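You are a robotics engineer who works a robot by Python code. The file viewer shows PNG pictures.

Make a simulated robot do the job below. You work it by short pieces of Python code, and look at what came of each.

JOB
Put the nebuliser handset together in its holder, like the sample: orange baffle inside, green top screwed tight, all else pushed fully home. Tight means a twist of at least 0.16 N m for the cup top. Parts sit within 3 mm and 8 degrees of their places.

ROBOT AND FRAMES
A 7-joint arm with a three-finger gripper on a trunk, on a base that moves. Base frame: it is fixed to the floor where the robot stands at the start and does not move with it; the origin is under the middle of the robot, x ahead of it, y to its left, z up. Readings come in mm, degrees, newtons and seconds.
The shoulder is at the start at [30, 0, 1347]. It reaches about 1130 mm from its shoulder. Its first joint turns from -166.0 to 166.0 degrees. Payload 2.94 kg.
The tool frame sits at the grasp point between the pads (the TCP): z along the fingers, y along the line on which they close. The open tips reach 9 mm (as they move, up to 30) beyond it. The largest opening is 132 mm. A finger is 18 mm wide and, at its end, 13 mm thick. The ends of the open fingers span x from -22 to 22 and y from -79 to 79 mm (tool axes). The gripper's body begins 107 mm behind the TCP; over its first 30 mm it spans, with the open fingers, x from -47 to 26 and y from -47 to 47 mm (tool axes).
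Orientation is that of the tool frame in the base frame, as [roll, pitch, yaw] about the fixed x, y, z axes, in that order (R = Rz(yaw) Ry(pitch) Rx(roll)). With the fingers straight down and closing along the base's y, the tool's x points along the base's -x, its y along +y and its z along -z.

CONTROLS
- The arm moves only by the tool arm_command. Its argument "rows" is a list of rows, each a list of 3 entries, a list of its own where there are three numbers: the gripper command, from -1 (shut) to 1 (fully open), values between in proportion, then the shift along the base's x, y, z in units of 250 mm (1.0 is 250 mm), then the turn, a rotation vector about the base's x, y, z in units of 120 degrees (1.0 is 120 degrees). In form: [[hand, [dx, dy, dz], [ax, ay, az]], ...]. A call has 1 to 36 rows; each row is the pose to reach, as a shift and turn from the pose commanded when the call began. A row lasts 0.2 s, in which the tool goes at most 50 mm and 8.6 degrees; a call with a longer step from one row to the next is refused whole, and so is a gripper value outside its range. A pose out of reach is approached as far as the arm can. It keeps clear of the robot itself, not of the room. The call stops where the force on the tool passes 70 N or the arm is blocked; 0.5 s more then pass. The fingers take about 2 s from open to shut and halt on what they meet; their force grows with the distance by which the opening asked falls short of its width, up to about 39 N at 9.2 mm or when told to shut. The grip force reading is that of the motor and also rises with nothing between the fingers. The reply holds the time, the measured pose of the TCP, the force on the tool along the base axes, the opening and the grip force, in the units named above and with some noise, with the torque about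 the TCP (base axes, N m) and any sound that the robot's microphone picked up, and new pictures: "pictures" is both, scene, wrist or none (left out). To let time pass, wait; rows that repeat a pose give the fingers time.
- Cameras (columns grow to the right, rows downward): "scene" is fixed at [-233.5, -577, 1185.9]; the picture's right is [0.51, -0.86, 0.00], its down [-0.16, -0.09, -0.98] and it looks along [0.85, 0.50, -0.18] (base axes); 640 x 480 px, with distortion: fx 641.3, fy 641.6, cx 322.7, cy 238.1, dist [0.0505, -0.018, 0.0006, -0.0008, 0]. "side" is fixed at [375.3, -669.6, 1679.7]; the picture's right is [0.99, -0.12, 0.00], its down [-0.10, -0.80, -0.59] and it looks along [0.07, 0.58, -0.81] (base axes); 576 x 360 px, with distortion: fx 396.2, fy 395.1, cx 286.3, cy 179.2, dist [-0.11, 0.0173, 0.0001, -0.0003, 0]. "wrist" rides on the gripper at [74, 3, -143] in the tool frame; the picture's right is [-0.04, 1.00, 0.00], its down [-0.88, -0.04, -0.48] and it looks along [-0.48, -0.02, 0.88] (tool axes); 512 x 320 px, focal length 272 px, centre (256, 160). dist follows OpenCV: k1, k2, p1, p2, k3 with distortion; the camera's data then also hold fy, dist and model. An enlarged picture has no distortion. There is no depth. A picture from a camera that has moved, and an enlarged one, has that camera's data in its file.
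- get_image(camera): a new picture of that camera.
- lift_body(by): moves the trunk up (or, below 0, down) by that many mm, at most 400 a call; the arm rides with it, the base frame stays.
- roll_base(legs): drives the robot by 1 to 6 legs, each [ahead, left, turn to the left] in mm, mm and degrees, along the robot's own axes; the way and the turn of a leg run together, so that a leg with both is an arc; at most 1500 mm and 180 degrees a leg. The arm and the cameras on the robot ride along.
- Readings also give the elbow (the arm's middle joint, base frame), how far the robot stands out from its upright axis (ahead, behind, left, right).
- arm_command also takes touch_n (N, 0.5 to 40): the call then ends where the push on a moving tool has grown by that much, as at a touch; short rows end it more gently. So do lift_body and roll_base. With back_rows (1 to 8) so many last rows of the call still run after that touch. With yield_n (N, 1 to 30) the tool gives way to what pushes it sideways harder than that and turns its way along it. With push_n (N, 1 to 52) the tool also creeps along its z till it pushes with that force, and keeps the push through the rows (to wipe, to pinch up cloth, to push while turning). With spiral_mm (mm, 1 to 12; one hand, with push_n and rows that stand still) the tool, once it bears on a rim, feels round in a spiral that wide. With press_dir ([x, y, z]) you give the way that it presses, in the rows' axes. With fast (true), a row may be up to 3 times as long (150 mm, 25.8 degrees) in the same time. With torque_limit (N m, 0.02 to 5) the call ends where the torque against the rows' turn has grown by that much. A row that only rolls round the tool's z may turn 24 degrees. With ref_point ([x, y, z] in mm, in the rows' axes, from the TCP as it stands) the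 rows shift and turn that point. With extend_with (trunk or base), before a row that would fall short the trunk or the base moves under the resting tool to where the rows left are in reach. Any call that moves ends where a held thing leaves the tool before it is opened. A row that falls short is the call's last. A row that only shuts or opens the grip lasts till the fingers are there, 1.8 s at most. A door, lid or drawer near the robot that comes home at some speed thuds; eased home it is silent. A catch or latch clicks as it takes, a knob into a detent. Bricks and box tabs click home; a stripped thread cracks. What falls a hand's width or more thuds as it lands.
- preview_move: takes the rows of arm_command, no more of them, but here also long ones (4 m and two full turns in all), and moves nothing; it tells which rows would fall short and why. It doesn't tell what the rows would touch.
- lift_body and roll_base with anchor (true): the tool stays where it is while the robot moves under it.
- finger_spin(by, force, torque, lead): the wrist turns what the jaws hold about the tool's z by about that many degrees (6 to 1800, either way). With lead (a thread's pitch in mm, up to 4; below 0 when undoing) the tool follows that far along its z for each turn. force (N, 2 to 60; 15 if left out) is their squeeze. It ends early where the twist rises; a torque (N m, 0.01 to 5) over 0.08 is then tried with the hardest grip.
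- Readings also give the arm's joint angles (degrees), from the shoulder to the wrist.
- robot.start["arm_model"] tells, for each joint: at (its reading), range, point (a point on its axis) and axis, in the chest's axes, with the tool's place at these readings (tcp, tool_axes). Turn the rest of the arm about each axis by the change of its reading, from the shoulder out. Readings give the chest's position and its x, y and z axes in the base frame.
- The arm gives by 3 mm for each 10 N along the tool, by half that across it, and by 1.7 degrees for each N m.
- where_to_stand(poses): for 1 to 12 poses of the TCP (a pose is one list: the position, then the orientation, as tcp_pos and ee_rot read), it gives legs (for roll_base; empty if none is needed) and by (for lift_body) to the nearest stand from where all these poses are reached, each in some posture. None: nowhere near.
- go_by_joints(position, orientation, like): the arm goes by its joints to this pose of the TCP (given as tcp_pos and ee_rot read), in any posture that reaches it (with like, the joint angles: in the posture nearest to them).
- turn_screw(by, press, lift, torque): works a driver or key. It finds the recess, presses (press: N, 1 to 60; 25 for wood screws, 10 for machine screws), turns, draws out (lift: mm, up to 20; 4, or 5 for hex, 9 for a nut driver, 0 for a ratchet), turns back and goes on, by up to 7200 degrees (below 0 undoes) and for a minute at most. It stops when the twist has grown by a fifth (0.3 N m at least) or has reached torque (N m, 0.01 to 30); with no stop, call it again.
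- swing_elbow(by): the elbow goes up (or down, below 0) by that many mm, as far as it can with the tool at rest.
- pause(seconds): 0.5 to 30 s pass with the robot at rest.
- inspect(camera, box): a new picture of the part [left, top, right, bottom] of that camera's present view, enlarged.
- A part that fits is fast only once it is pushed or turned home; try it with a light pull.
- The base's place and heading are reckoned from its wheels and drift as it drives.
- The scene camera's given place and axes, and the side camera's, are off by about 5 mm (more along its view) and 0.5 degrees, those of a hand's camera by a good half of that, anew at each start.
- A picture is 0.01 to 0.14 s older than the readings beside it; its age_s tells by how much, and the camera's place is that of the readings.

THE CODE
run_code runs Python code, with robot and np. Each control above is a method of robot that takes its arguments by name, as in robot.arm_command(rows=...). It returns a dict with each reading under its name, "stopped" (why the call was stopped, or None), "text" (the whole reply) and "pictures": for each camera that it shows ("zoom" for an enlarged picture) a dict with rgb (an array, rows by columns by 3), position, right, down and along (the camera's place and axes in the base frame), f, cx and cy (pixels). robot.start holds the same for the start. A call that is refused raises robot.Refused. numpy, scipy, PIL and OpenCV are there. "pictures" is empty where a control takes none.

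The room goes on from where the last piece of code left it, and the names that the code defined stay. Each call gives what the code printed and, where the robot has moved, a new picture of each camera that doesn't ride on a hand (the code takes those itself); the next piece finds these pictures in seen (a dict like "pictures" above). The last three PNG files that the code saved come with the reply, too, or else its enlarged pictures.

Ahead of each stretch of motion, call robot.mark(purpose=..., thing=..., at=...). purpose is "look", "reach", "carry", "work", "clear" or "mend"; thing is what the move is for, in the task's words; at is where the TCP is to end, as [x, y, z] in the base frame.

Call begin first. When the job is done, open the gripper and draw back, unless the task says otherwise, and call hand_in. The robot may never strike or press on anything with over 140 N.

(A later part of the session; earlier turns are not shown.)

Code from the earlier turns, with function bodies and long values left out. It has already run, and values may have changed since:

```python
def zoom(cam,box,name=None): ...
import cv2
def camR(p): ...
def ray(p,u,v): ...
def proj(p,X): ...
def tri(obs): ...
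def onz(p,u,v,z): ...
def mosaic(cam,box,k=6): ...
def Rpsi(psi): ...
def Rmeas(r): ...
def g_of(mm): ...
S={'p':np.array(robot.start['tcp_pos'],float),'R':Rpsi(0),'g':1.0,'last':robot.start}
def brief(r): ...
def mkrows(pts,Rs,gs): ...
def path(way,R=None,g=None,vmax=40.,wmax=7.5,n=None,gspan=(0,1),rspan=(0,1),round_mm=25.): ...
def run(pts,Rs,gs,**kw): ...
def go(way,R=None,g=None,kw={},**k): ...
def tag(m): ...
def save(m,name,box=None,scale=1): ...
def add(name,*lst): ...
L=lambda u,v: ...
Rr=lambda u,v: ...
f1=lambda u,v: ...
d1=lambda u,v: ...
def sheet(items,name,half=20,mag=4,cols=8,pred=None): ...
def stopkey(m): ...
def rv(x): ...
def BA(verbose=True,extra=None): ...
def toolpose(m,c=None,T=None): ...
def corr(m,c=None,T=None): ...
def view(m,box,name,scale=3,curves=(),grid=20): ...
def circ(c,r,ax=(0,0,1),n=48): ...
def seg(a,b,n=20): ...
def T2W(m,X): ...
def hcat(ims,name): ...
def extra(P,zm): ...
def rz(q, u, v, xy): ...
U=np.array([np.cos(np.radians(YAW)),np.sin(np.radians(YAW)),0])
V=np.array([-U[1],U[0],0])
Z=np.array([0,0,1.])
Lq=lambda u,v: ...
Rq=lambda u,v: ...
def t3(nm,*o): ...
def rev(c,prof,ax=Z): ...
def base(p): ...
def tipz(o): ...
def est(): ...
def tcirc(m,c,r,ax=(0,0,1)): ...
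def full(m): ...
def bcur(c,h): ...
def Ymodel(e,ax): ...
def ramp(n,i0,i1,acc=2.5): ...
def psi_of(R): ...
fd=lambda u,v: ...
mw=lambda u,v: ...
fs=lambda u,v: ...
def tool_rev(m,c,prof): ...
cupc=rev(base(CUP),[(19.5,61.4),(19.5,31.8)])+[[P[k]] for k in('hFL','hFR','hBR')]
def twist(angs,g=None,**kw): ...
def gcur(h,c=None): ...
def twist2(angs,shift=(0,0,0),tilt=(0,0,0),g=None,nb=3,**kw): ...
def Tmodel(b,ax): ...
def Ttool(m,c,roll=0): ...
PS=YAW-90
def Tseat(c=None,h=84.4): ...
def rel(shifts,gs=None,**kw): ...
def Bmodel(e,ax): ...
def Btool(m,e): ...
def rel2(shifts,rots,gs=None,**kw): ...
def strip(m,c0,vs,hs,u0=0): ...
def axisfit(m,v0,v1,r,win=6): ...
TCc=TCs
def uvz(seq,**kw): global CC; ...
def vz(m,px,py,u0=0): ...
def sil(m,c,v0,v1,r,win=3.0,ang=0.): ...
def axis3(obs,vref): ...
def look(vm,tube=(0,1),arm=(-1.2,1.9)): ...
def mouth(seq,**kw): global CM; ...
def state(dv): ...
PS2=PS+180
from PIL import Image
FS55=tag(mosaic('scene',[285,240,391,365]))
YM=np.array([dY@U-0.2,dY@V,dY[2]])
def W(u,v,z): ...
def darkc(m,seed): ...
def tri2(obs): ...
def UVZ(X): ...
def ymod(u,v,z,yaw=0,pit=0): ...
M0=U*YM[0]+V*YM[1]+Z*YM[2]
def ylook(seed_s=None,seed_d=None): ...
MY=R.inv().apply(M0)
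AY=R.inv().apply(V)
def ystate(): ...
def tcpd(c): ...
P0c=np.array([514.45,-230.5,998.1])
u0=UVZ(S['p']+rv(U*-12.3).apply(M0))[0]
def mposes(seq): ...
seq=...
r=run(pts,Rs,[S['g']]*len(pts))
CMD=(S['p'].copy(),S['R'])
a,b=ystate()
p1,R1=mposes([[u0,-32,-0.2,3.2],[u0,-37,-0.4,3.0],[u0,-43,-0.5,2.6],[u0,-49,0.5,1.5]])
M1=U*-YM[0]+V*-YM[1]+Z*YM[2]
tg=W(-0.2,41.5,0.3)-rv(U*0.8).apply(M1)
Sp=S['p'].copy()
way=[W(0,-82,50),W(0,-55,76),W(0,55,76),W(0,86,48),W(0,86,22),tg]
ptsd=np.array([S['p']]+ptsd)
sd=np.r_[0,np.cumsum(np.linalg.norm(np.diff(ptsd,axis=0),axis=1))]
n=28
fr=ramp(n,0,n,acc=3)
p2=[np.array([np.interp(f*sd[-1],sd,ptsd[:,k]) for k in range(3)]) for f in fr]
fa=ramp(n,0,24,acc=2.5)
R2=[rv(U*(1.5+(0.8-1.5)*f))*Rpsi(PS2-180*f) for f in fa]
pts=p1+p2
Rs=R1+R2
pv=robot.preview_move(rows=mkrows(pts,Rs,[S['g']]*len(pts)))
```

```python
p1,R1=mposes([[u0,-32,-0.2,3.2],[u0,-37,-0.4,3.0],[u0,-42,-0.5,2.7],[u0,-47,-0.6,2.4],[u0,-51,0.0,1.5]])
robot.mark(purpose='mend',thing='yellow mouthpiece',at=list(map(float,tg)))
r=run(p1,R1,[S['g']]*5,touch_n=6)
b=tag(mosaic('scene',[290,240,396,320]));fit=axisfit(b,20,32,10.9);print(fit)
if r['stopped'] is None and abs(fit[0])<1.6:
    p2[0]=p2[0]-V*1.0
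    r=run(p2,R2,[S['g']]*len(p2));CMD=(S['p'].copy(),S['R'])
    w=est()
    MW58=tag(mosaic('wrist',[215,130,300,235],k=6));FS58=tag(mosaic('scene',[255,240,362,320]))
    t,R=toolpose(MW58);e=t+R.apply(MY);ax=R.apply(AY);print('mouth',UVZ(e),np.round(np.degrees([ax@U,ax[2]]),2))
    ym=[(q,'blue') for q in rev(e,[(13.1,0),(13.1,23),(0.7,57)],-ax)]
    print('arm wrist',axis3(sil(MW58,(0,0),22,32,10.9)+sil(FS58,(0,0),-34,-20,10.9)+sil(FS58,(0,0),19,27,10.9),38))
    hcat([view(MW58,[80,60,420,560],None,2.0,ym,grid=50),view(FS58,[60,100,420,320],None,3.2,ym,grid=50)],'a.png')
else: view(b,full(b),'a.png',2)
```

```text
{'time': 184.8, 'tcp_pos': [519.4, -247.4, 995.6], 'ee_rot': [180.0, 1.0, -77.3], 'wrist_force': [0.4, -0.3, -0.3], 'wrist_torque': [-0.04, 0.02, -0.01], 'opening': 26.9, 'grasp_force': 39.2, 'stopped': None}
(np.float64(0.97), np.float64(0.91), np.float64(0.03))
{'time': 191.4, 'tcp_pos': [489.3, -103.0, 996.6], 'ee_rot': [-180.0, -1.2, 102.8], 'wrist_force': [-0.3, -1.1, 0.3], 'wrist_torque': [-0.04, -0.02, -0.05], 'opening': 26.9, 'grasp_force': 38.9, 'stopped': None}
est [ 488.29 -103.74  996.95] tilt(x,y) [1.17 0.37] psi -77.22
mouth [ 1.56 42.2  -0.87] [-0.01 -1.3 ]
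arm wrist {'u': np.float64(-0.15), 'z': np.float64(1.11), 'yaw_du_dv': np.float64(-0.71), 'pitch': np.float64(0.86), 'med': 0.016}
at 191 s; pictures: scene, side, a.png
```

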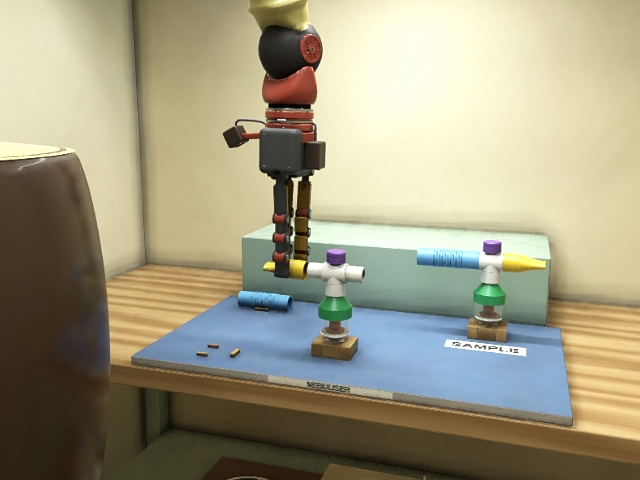

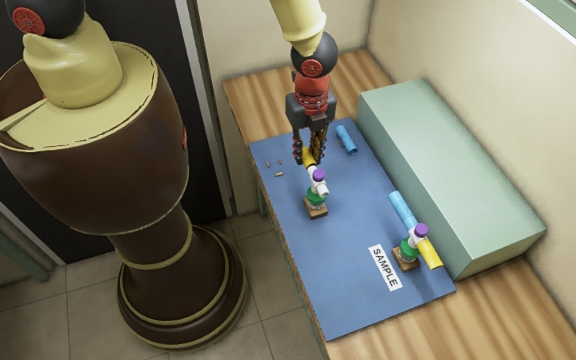

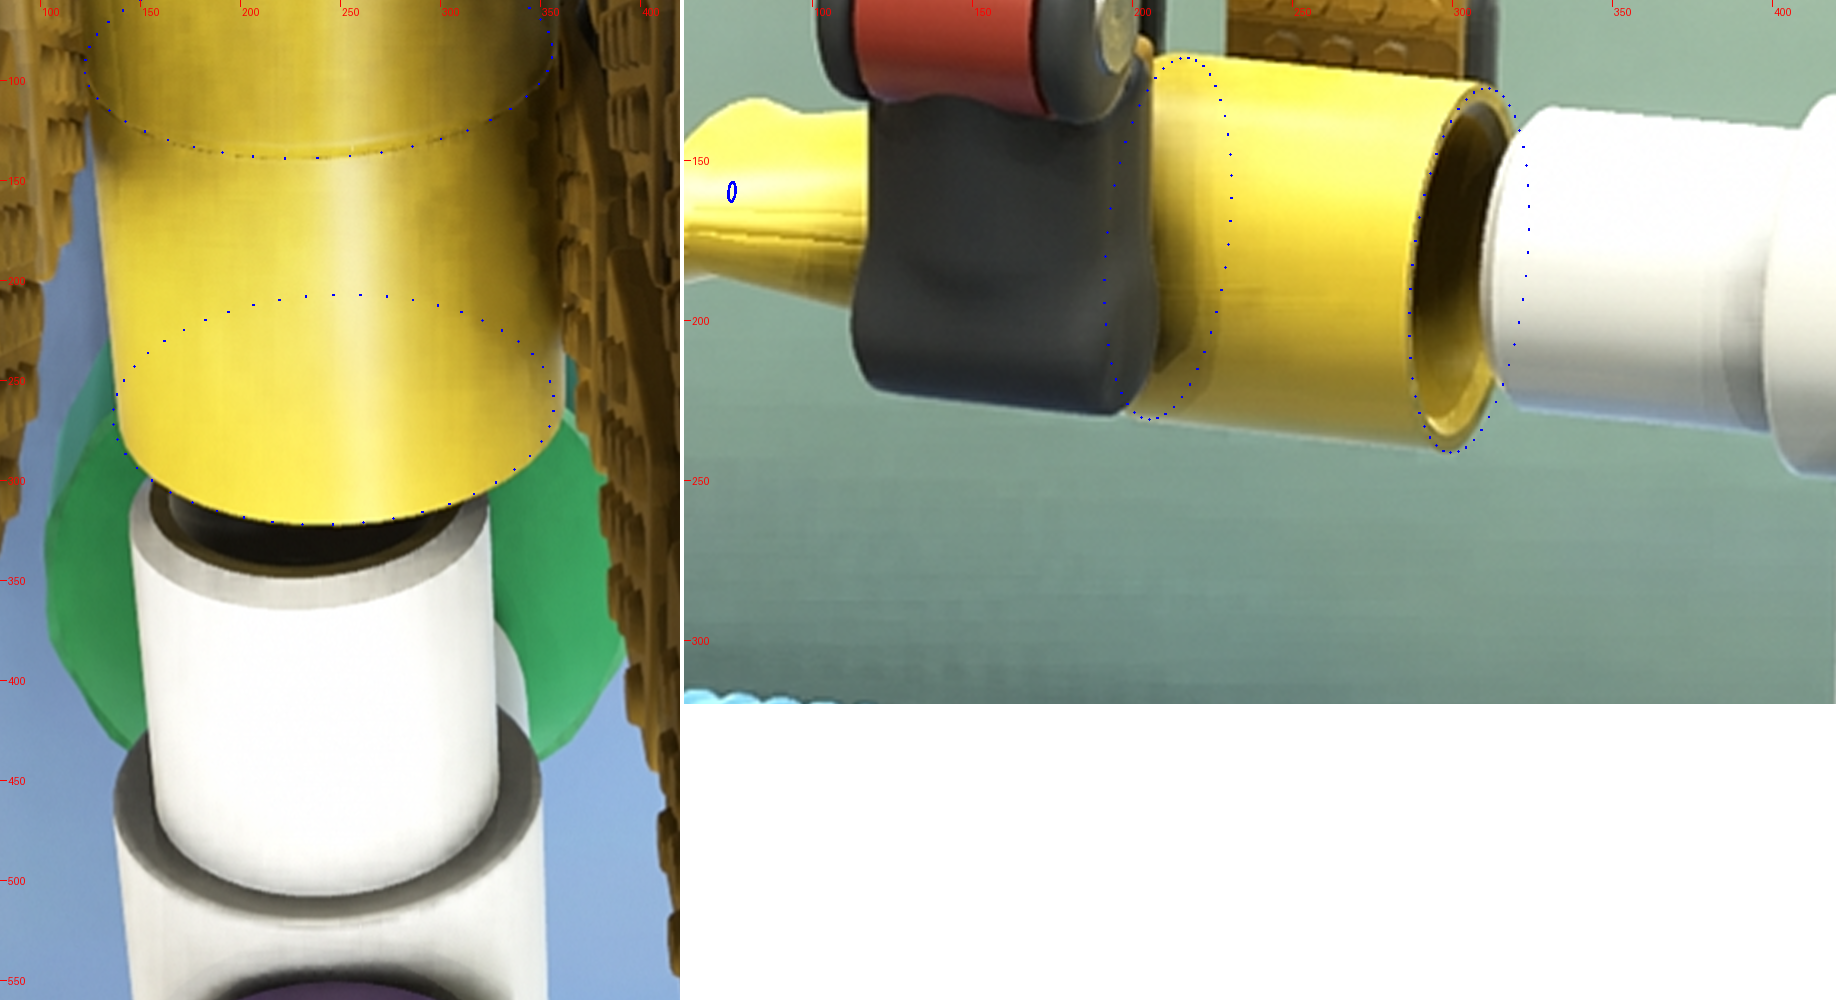

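```python
FD58=tag(mosaic('side',[260,135,356,195]))
A=axis3(sil(MW58,(0,1),22,32,10.9)+sil(FS58,(0,1),20,32,10.9),37)
B=axis3(sil(MW58,(1.8,-0.5),44,56,13.25)+sil(FS58,(1.8,-0.5),46,60,13.1),42.2)
print({k:float(v) for k,v in A.items()},{k:float(v) for k,v in B.items()})
print(axisfit(FS58,46,60,13.1),axisfit(FS58,20,32,10.9))
A=axis3(sil(FD58,(0,1),24,34,10.9)+sil(FS58,(0,1),20,32,10.9),37)
B=axis3(sil(FD58,(1.8,-0.5),44,56,13.25)+sil(FS58,(1.8,-0.5),46,60,13.1),42.2)
print({k:float(v) for k,v in A.items()},{k:float(v) for k,v in B.items()})
view(FD58,full(FD58),'a.png',2.5,ym,grid=50)
```

```text
{'u': -0.15, 'z': 0.65, 'yaw_du_dv': -0.82, 'pitch': -0.8, 'med': 0.02} {'u': 2.06, 'z': -0.65, 'yaw_du_dv': -0.82, 'pitch': 1.34, 'med': 0.021}
(np.float64(1.14), np.float64(0.08), np.float64(0.02)) (np.float64(0.22), np.float64(0.87), np.float64(0.1))
{'u': -0.64, 'z': 0.78, 'yaw_du_dv': -1.45, 'pitch': -0.63, 'med': 0.054} {'u': 1.57, 'z': -0.52, 'yaw_du_dv': -1.27, 'pitch': 1.45, 'med': 0.02}
at 191 s; pictures: a.png
```

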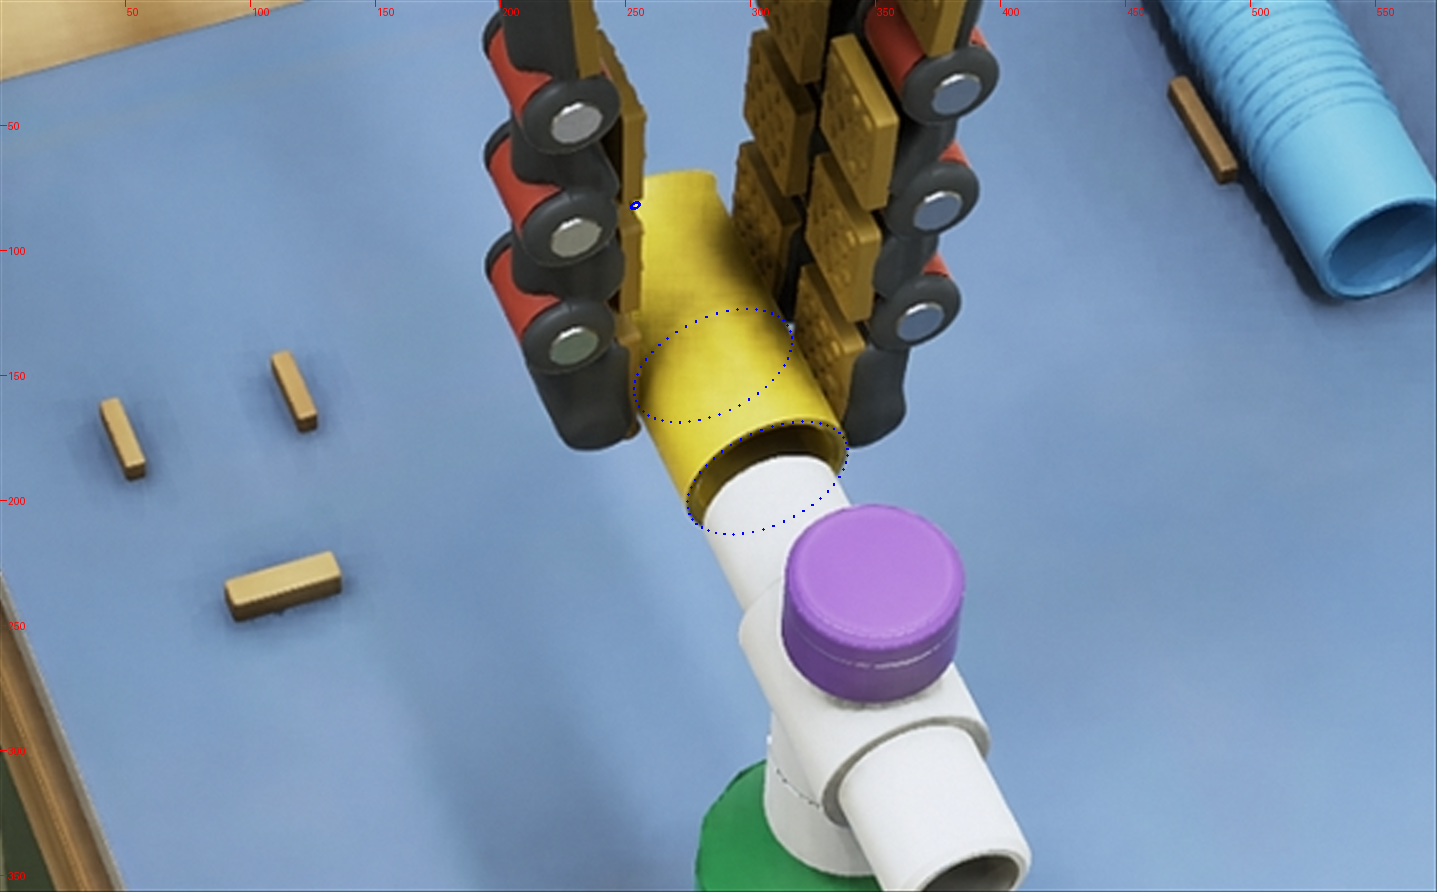

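```python
M0=M1.copy();CM=np.zeros(4)
robot.mark(purpose='carry',thing='yellow mouthpiece',at=list(map(float,S['p']-U*2.2-V*3.4+Z*1.9)))
r=mouth([[-1.5,-1.4,1.3,0.2],[-2.1,-3.4,2.0,0.3]])
def ylook2(vm):
    w=est()
    a=tag(mosaic('wrist',[215,130,300,235],k=6));b=tag(mosaic('scene',[255,240,362,320]))
    t,R=toolpose(a);e=t+R.apply(MY);ax=R.apply(AY);print('mouth',UVZ(e),np.round(np.degrees([ax@U,ax[2]]),2))
    ym=[(q,'blue') for q in rev(e,[(13.1,0),(13.1,23),(0.7,57)],-ax)]
    A=axis3(sil(a,(0,1),22,30,10.9)+sil(b,(0,0),-34,-20,10.9)+sil(b,(0,1),19,27,10.9),37)
    B=axis3(sil(a,(0,1),vm+2,vm+14,13.25)+sil(b,(0,1),vm+4,vm+18,13.1),vm)
    print({k:float(v) for k,v in A.items()},{k:float(v) for k,v in B.items()})
    hcat([view(a,[80,60,420,560],None,2.0,ym,grid=50),view(b,[160,100,520,320],None,3.2,ym,grid=50)],'a.png');return a,b
a,b=ylook2(38.8)
```

```text
{'time': 192.1, 'tcp_pos': [487.6, -107.7, 1001.0], 'ee_rot': [-180.0, -1.2, 102.8], 'wrist_force': [-0.6, 0.1, -0.7], 'wrist_torque': [-0.01, -0.03, -0.02], 'opening': 26.9, 'grasp_force': 38.6, 'stopped': None}
[]
est [ 486.69 -107.72 1000.49] tilt(x,y) [1.19 0.34] psi -77.21
mouth [-0.84 38.67  2.67] [ 0.01 -1.31]
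{'u': -0.11, 'z': 1.1, 'yaw_du_dv': -0.8, 'pitch': 0.89, 'med': 0.019} {'u': -0.48, 'z': 1.81, 'yaw_du_dv': -0.25, 'pitch': 1.17, 'med': 0.02}
at 192 s; pictures: scene, side, a.png
```

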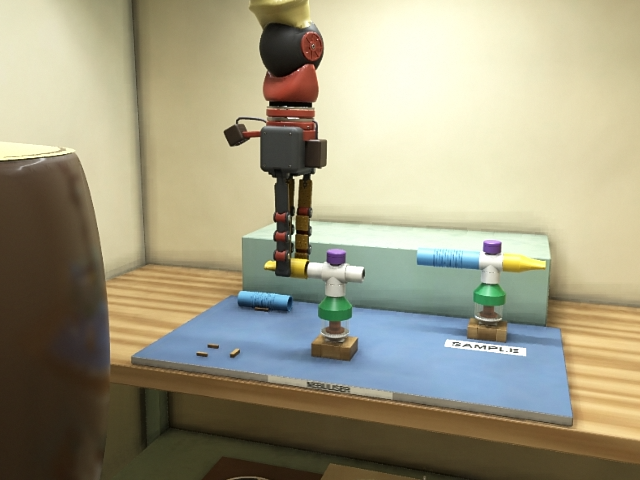

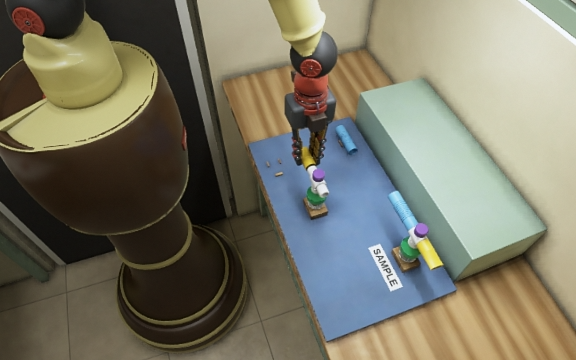

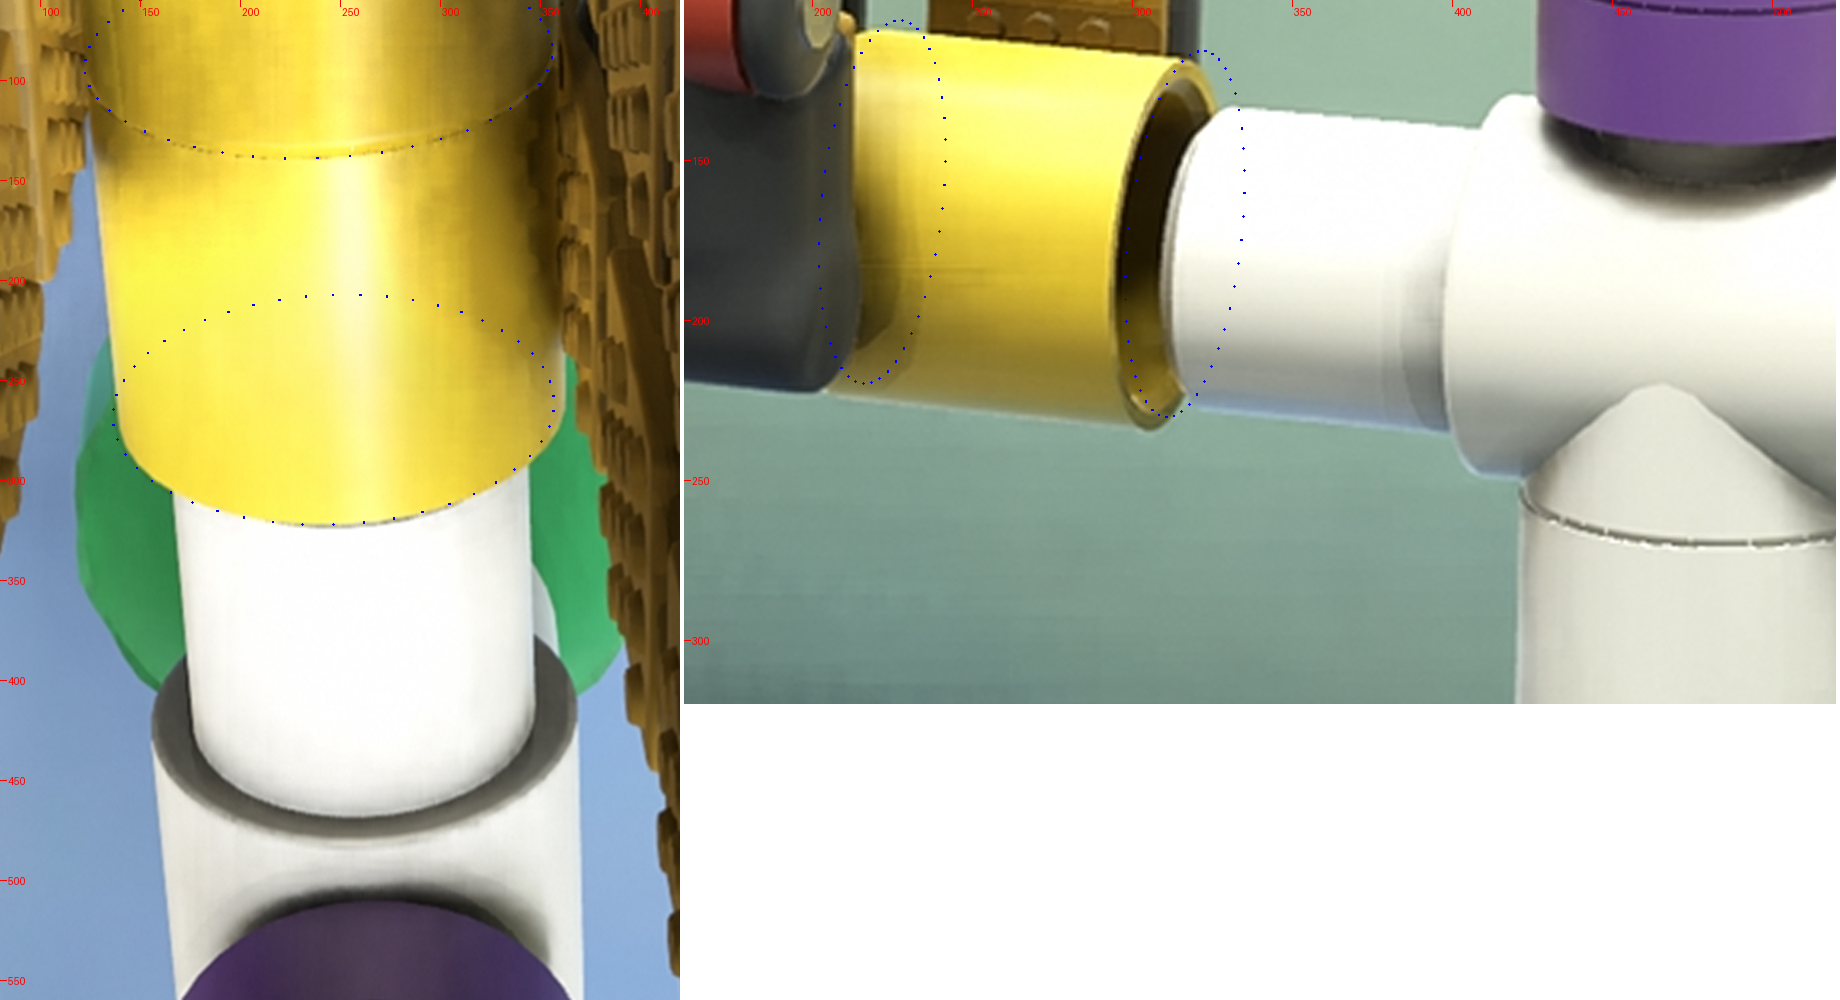

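```python
CM=np.zeros(4)
robot.mark(purpose='work',thing='yellow mouthpiece',at=list(map(float,S['p']-V*33)))
seq=[[0.3,-2,-0.2,0],[0.4,-4.5,-0.2,0.2],[0.4,-7,0.2,0.9],[0.4,-10,0.7,1.8],[0.4,-13,0.7,2.4],[0.4,-17,0.5,2.5],[0.4,-21,0.3,2.6],[0.4,-25,0.1,2.6],[0.4,-29,-0.1,2.8],[0.4,-32.5,-0.2,3.4]]
r=mouth(seq,touch_n=6)
def ystate2():
    w=est();b=tag(mosaic('scene',[270,240,385,362]));a=tag(mosaic('wrist',[215,130,300,235],k=6))
    t,R=toolpose(a);e=t+R.apply(MY);ax=R.apply(AY)
    r=S['last'];F=np.array(r['wrist_force']);T=np.array(r['wrist_torque'])
    print('mouth',UVZ(e),'ax',np.round(np.degrees([ax@U,ax[2]]),2),'F uvz',round(F@U,1),round(F@V,1),F[2],'Tu',round(T@U,2))
    ym=[(q,'blue') for q in rev(e,[(13.1,0),(13.1,23),(0.7,57)],-ax)]
    hcat([view(a,[60,60,440,600],None,1.7,ym,grid=50),view(b,full(b),None,1.4,ym+cupc,grid=50)],'a.png');return a,b
a,b=ystate2();print(axisfit(b,-42,-29,10.9))
```

```text
{'time': 194.6, 'tcp_pos': [494.5, -138.4, 1001.0], 'ee_rot': [-179.7, -4.7, 102.8], 'wrist_force': [-1.9, 3.4, 1.7], 'wrist_torque': [0.13, 0.04, -0.02], 'opening': 26.9, 'grasp_force': 39.0, 'stopped': None}
[]
est [ 493.66 -139.05 1001.38] tilt(x,y) [4.58 1.38] psi -77.18
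mouth [-0.87  7.96  1.97] ax [-0.   -4.87] F uvz -1.1 3.7 1.7 Tu 0.14
(np.float64(4.66), np.float64(-1.33), np.float64(0.03))
at 195 s; pictures: scene, side, a.png
```

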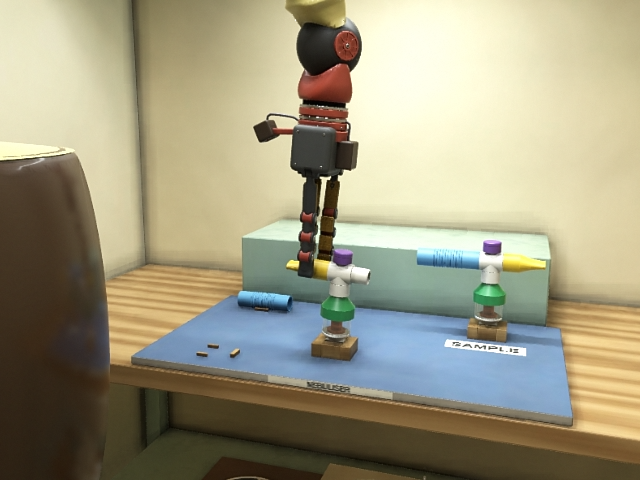

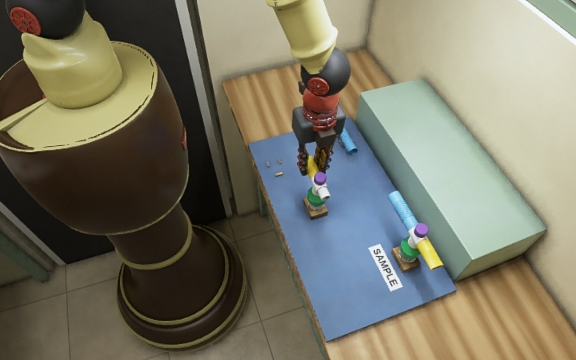

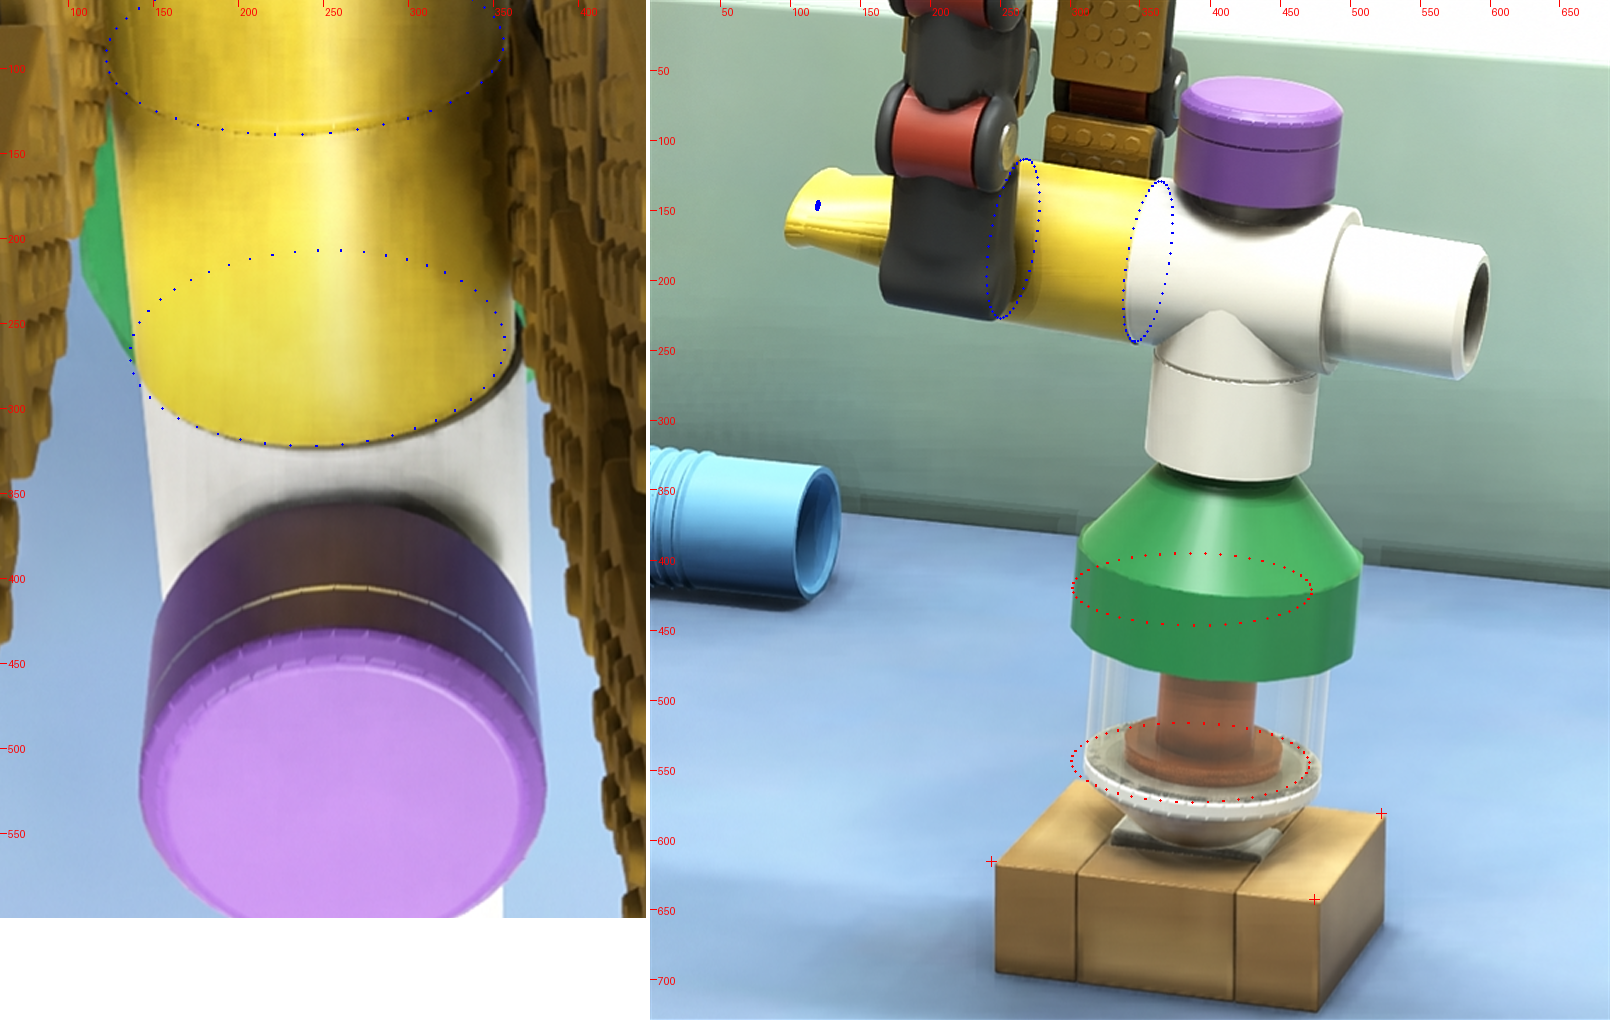

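```python
CM=np.zeros(4)
seq=[[0,-1.5,0.2,1.3],[0,-3,0.4,2.4],[0,-4.8,0.5,3.3],[0,-6.6,0.6,3.9],[0,-8.5,0.6,4.4],[0,-10,0.5,4.8],[0,-10,0.5,4.8],[0,-10,0.5,4.8]]
r=mouth(seq,touch_n=14)
a,b=ystate2();print(axisfit(b,-47,-35,10.9))
```

```text
{'time': 196.4, 'tcp_pos': [495.4, -148.1, 1005.9], 'ee_rot': [-179.8, -10.2, 102.9], 'wrist_force': [-1.3, 9.8, 3.7], 'wrist_torque': [0.26, -0.03, -0.03], 'opening': 26.9, 'grasp_force': 39.1, 'stopped': None}
['mean force: [-1.02, 9.57, 3.9]']
est [ 495.33 -148.54 1005.16] tilt(x,y) [9.86 2.52] psi -77.01
mouth [-1.32  0.78  3.4 ] ax [  0.16 -10.25] F uvz 0.9 9.8 3.7 Tu 0.25
(np.float64(9.98), np.float64(-3.93), np.float64(0.02))
at 196 s; pictures: scene, side, a.png
```

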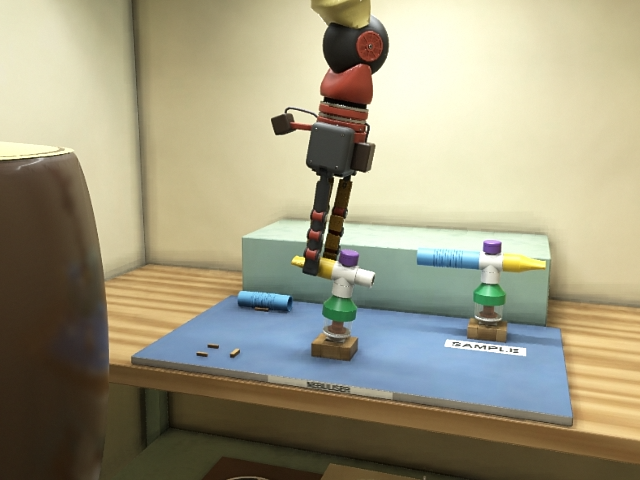

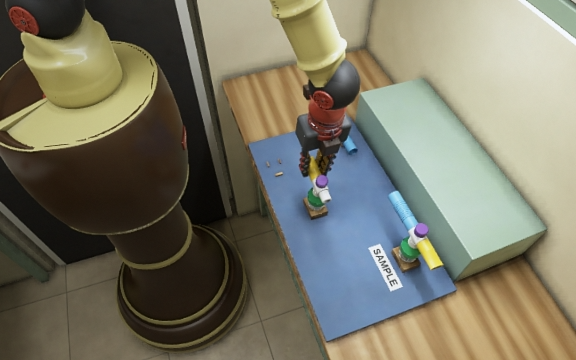

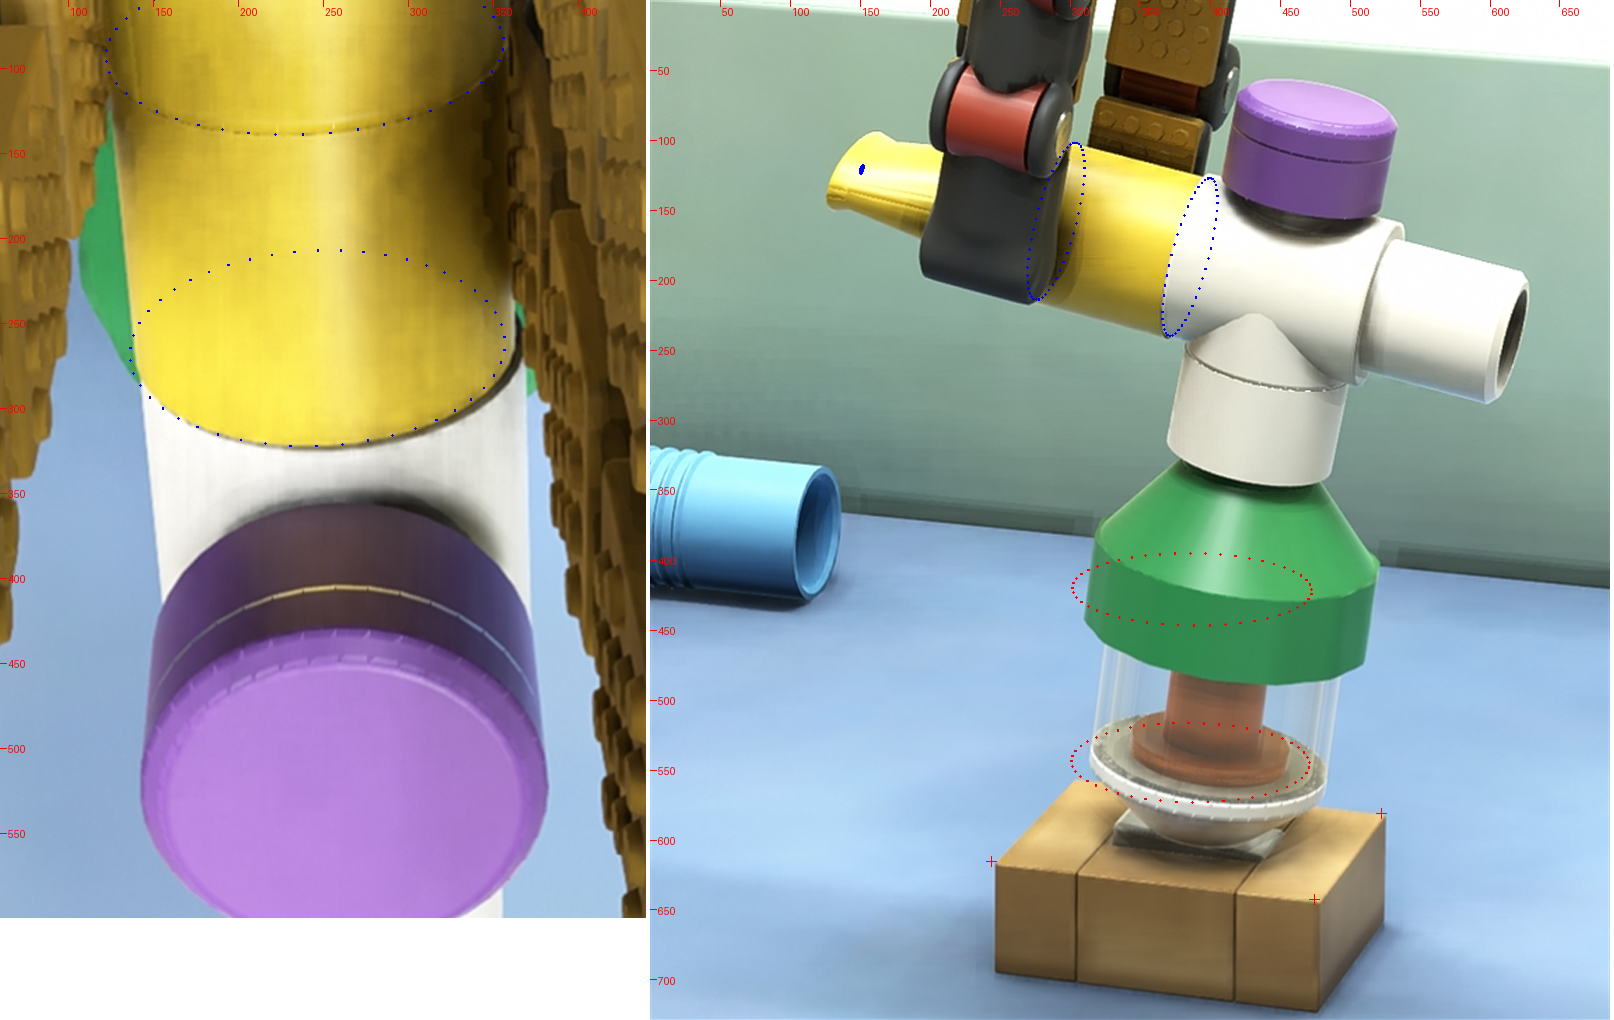

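```python
CM=np.zeros(4)
seq=[[0,-1.6,-0.1,0.9],[0,-3.2,-0.3,1.7],[0,-4.8,-0.6,2.3],[0,-6.4,-0.9,2.8],[0,-8,-1.2,3.2],[0,-8,-1.2,3.2],[0,-8,-1.2,3.2]]
r=mouth(seq,touch_n=13)
a,b=ystate2();print(axisfit(b,-50,-38,10.9))
```

```text
{'time': 198.2, 'tcp_pos': [495.3, -152.1, 1008.0], 'ee_rot': [-179.6, -13.6, 103.0], 'wrist_force': [-1.8, 9.1, 4.6], 'wrist_torque': [0.03, -0.07, 0.01], 'opening': 26.9, 'grasp_force': 39.2, 'stopped': "stopped in row 6: the force on the tool changed by as much as was asked; the commanded pose now lies on the row's line, as far along as the tool got"}
["stopped in row 6: the force on the tool changed by as much as was asked; the commanded pose now lies on the row's line, as far along as the tool got"]
est [ 494.93 -152.94 1007.85] tilt(x,y) [13.02  3.43] psi -76.89
mouth [-2.7  -1.85  4.78] ax [  0.22 -13.53] F uvz 0.2 9.3 4.6 Tu 0.01
(np.float64(12.51), np.float64(-5.35), np.float64(0.05))
at 198 s; pictures: scene, side, a.png
```

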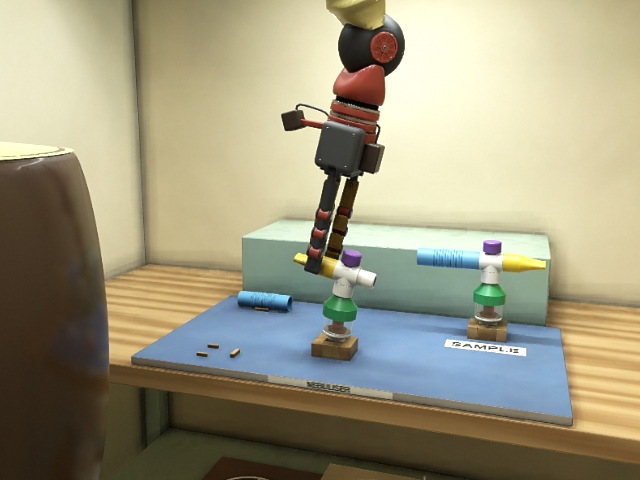

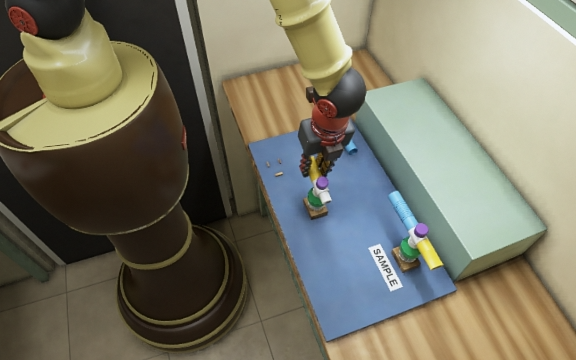

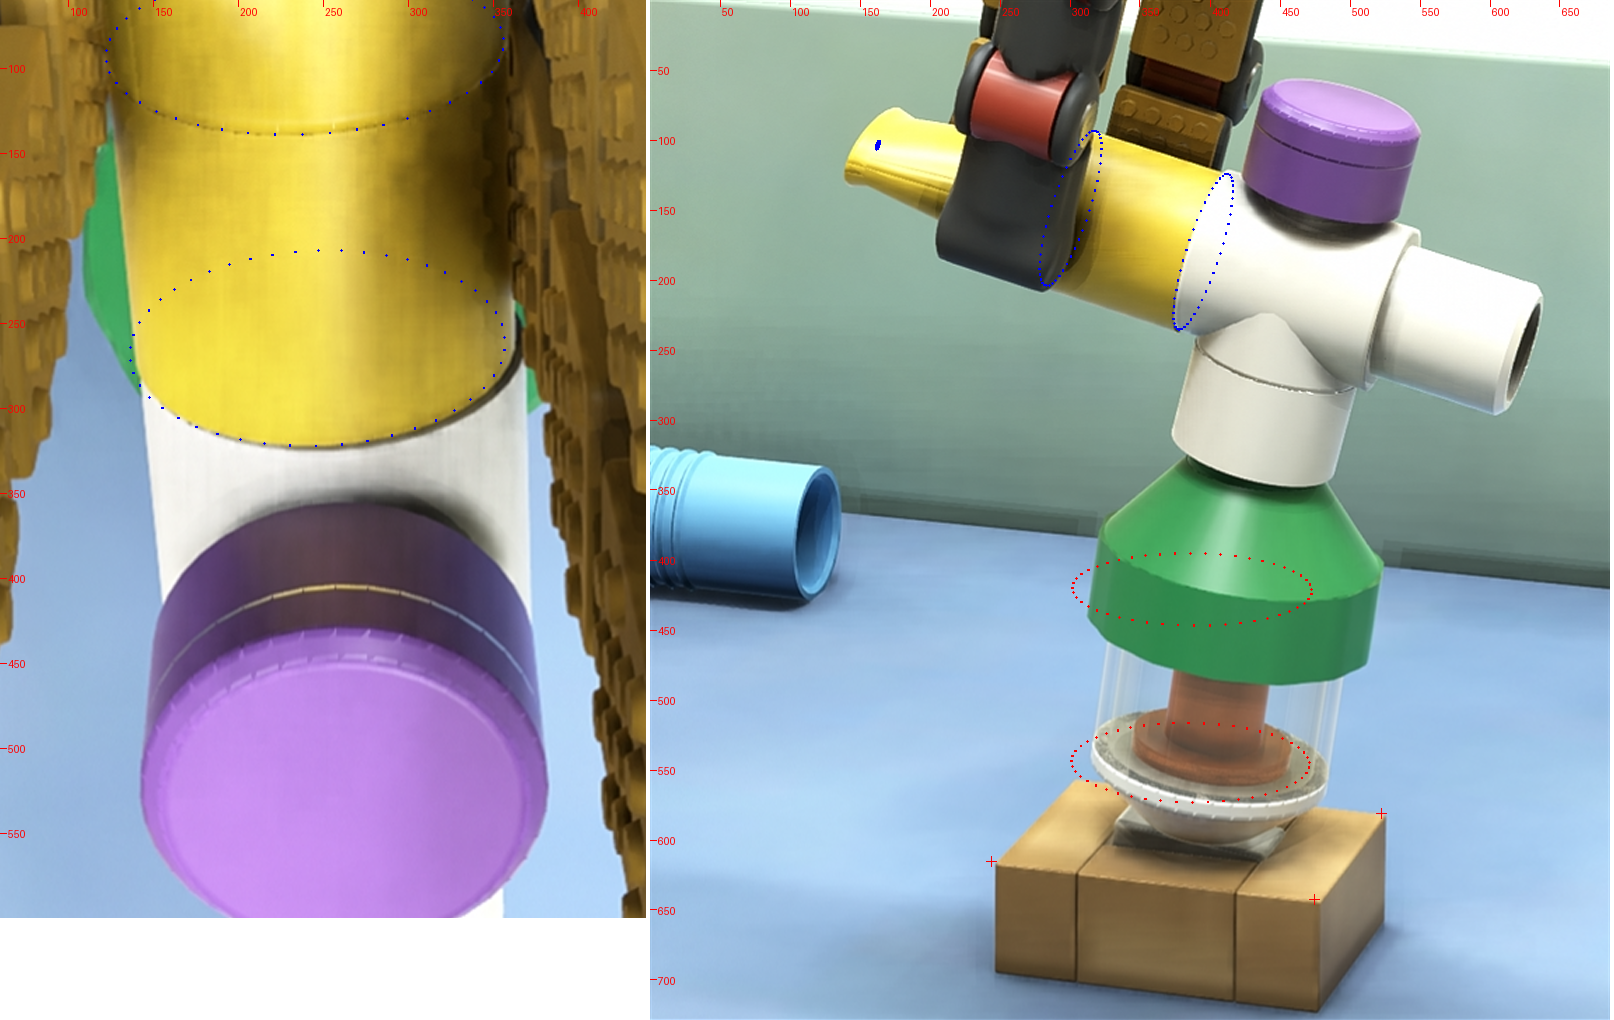

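```python
def avg(cam,box,n=10):
    qs=[robot.inspect(camera=cam,box=box)['pictures']['zoom'] for _ in range(n)]
    m=dict(qs[0]);m['cam']=cam;m['f32']=np.mean([q['rgb'].astype(np.float32) for q in qs],0);m['rgb']=m['f32'].round().astype(np.uint8);return tag(m)
def hp(a,box,scale=4,gain=14,s=4):
    l,t,r,b=box;g=a.astype(np.float32).mean(2);d=cv2.GaussianBlur(g,(0,0),0.8)-cv2.GaussianBlur(g,(0,0),s)
    o=np.clip(128+gain*d[t:b,l:r],0,255).astype(np.uint8);return Image.fromarray(cv2.resize(o,None,fx=scale,fy=scale,interpolation=cv2.INTER_CUBIC)).convert('RGB')
sa=avg('scene',[438,228,545,308]);ou=avg('scene',[290,238,397,318])
print(sa['rgb'].shape)
hcat([hp(sa['f32'],[220,60,430,420],3),hp(ou['f32'],[220,60,470,420],3),hp(FS55['rgb'],[190,40,410,400],3)],'a.png')
hcat([view(sa,[220,60,430,420],None,3),view(ou,[220,60,470,420],None,3)],'b.png')
```

```text
(480, 640, 3)
at 198 s; pictures: b.png
```

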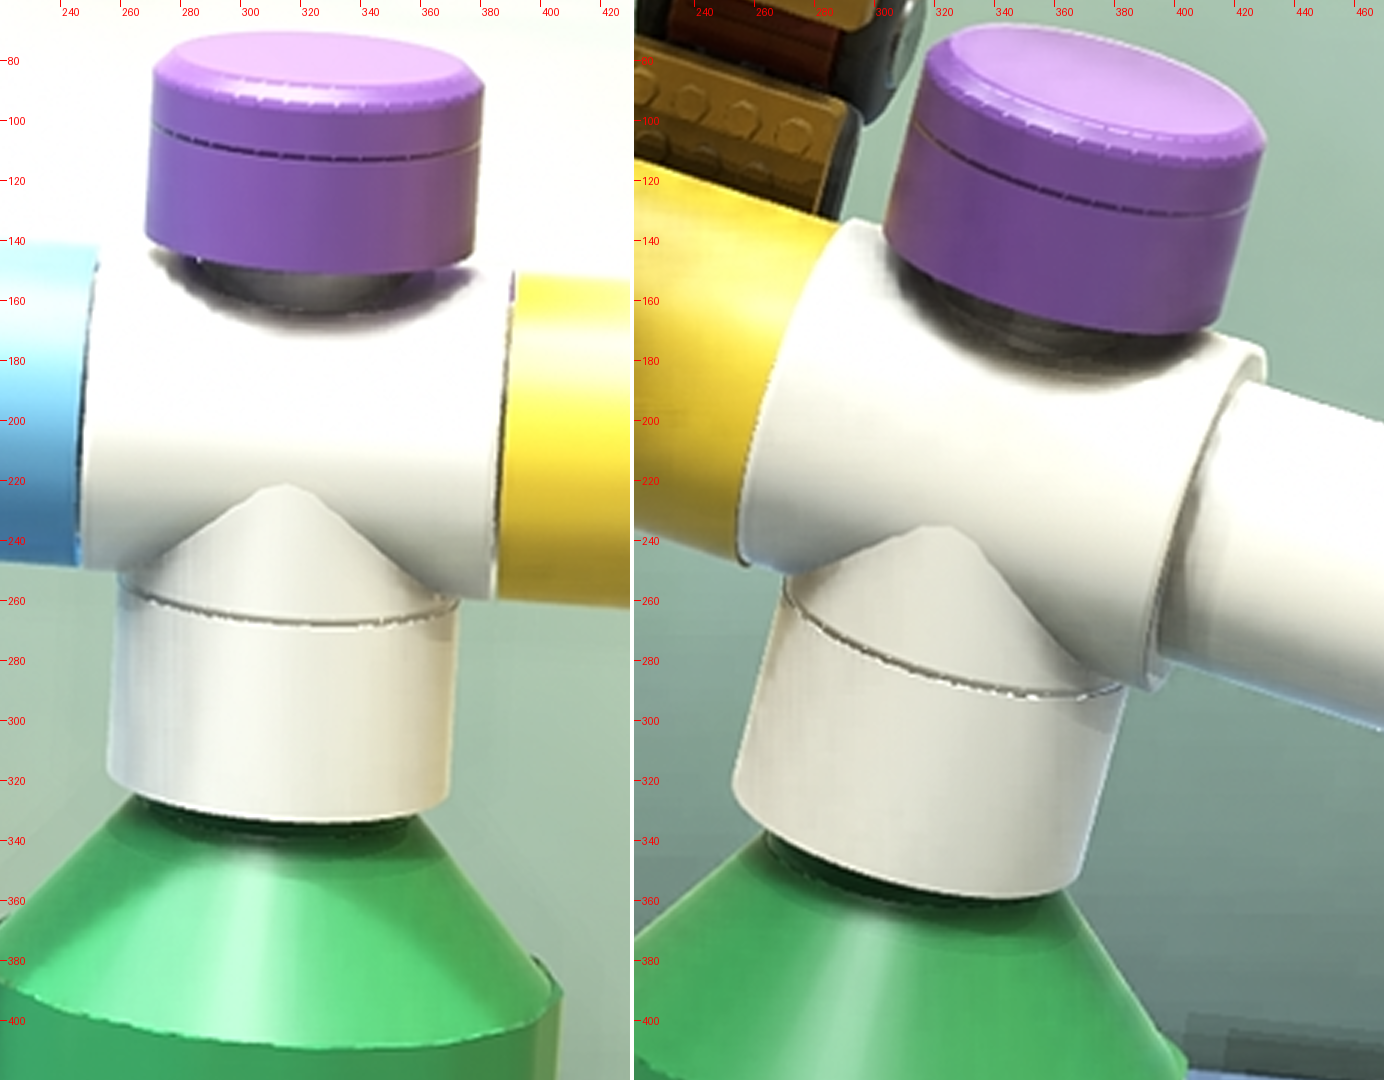

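```python
import os
hcat([hp(sa['f32'],[220,60,430,420],2),hp(ou['f32'],[220,60,470,420],2),hp(FS55['rgb'],[190,40,410,400],2)],'c.png')
print(os.getcwd(),os.path.getsize('a.png'),os.path.getsize('c.png'))
```

```text
/workdir/runs/start0 1075655 622829
at 198 s; pictures: c.png
```

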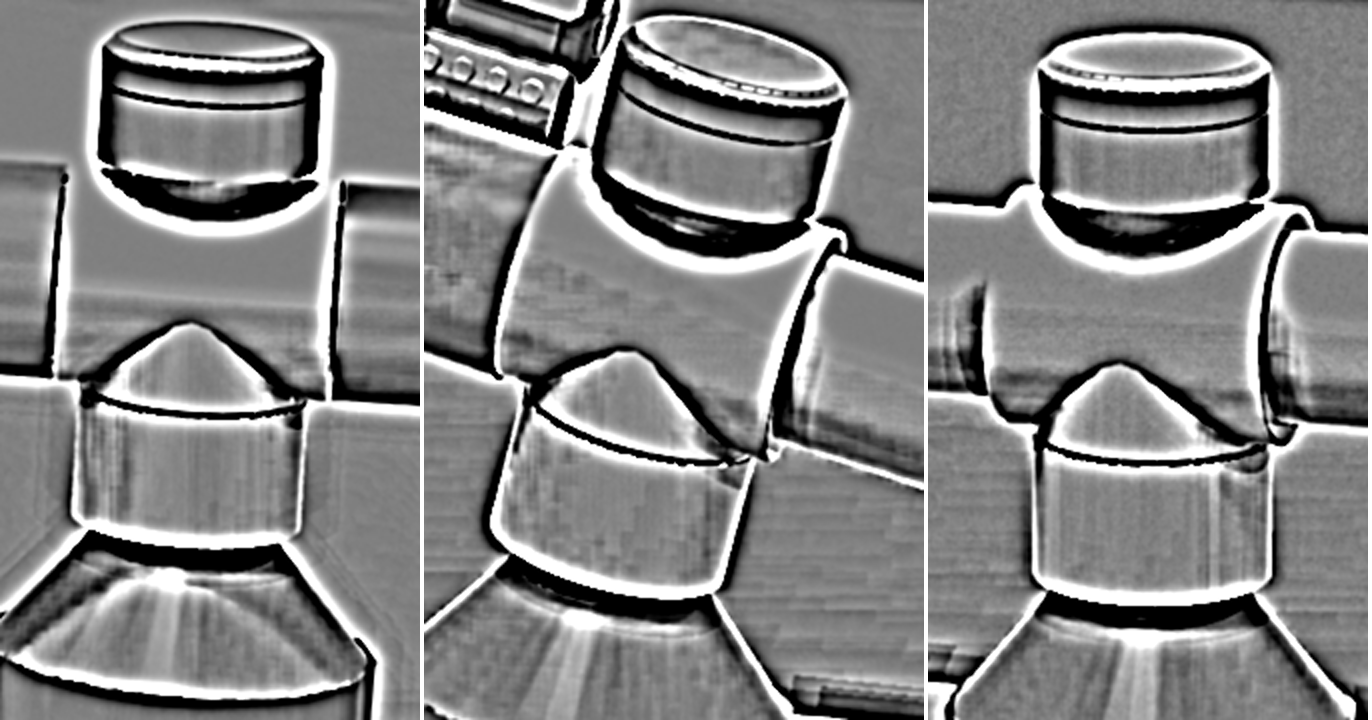

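```python
def mposes2(seq):
    return [W(c[0],c[1],c[2])-rv(U*c[3]).apply(M1) for c in seq],[rv(U*c[3])*Rpsi(PS) for c in seq]
u1=-0.5
p,R=mposes2([[u1,-4.5,2.4,13.3]]);S['p'],S['R']=p[0],R[0]
seq=[[u1,-1.5,2.2,11.3],[u1,2,2.0,9],[u1,5.5,1.7,6.5],[u1,8.5,1.4,4.4],[u1,12,1.0,2.6],[u1,16,0.6,0.5],[u1,20,0.4,-1.5],[u1,24,0.3,-2.8],[u1,28,0.2,-3.2]]
pts,Rs=mposes2(seq)
robot.mark(purpose='mend',thing='yellow mouthpiece',at=list(map(float,mposes2([[u1,51,0,-1.5]])[0][0])))
r=run(pts,Rs,[S['g']]*len(pts));CMD=(S['p'].copy(),S['R'])
print([l for l in r['text'].split('\n') if l.startswith(('heard','mean'))])
a,b=ystate2();print(axisfit(b,-28,-16,10.9))
```

```text
{'time': 200.5, 'tcp_pos': [488.3, -116.6, 997.7], 'ee_rot': [-179.8, 3.0, 102.9], 'wrist_force': [-0.2, 0.3, -1.0], 'wrist_torque': [0.01, -0.02, 0.03], 'opening': 26.9, 'grasp_force': 39.0, 'stopped': None}
[]
est [ 487.3  -117.07  997.93] tilt(x,y) [-2.97 -0.47] psi -77.13
mouth [-2.33 27.85  2.16] ax [0.1  2.92] F uvz -0.1 0.3 -1.0 Tu 0.01
(np.float64(0.47), np.float64(0.69), np.float64(0.02))
at 200 s; pictures: scene, side, a.png
```

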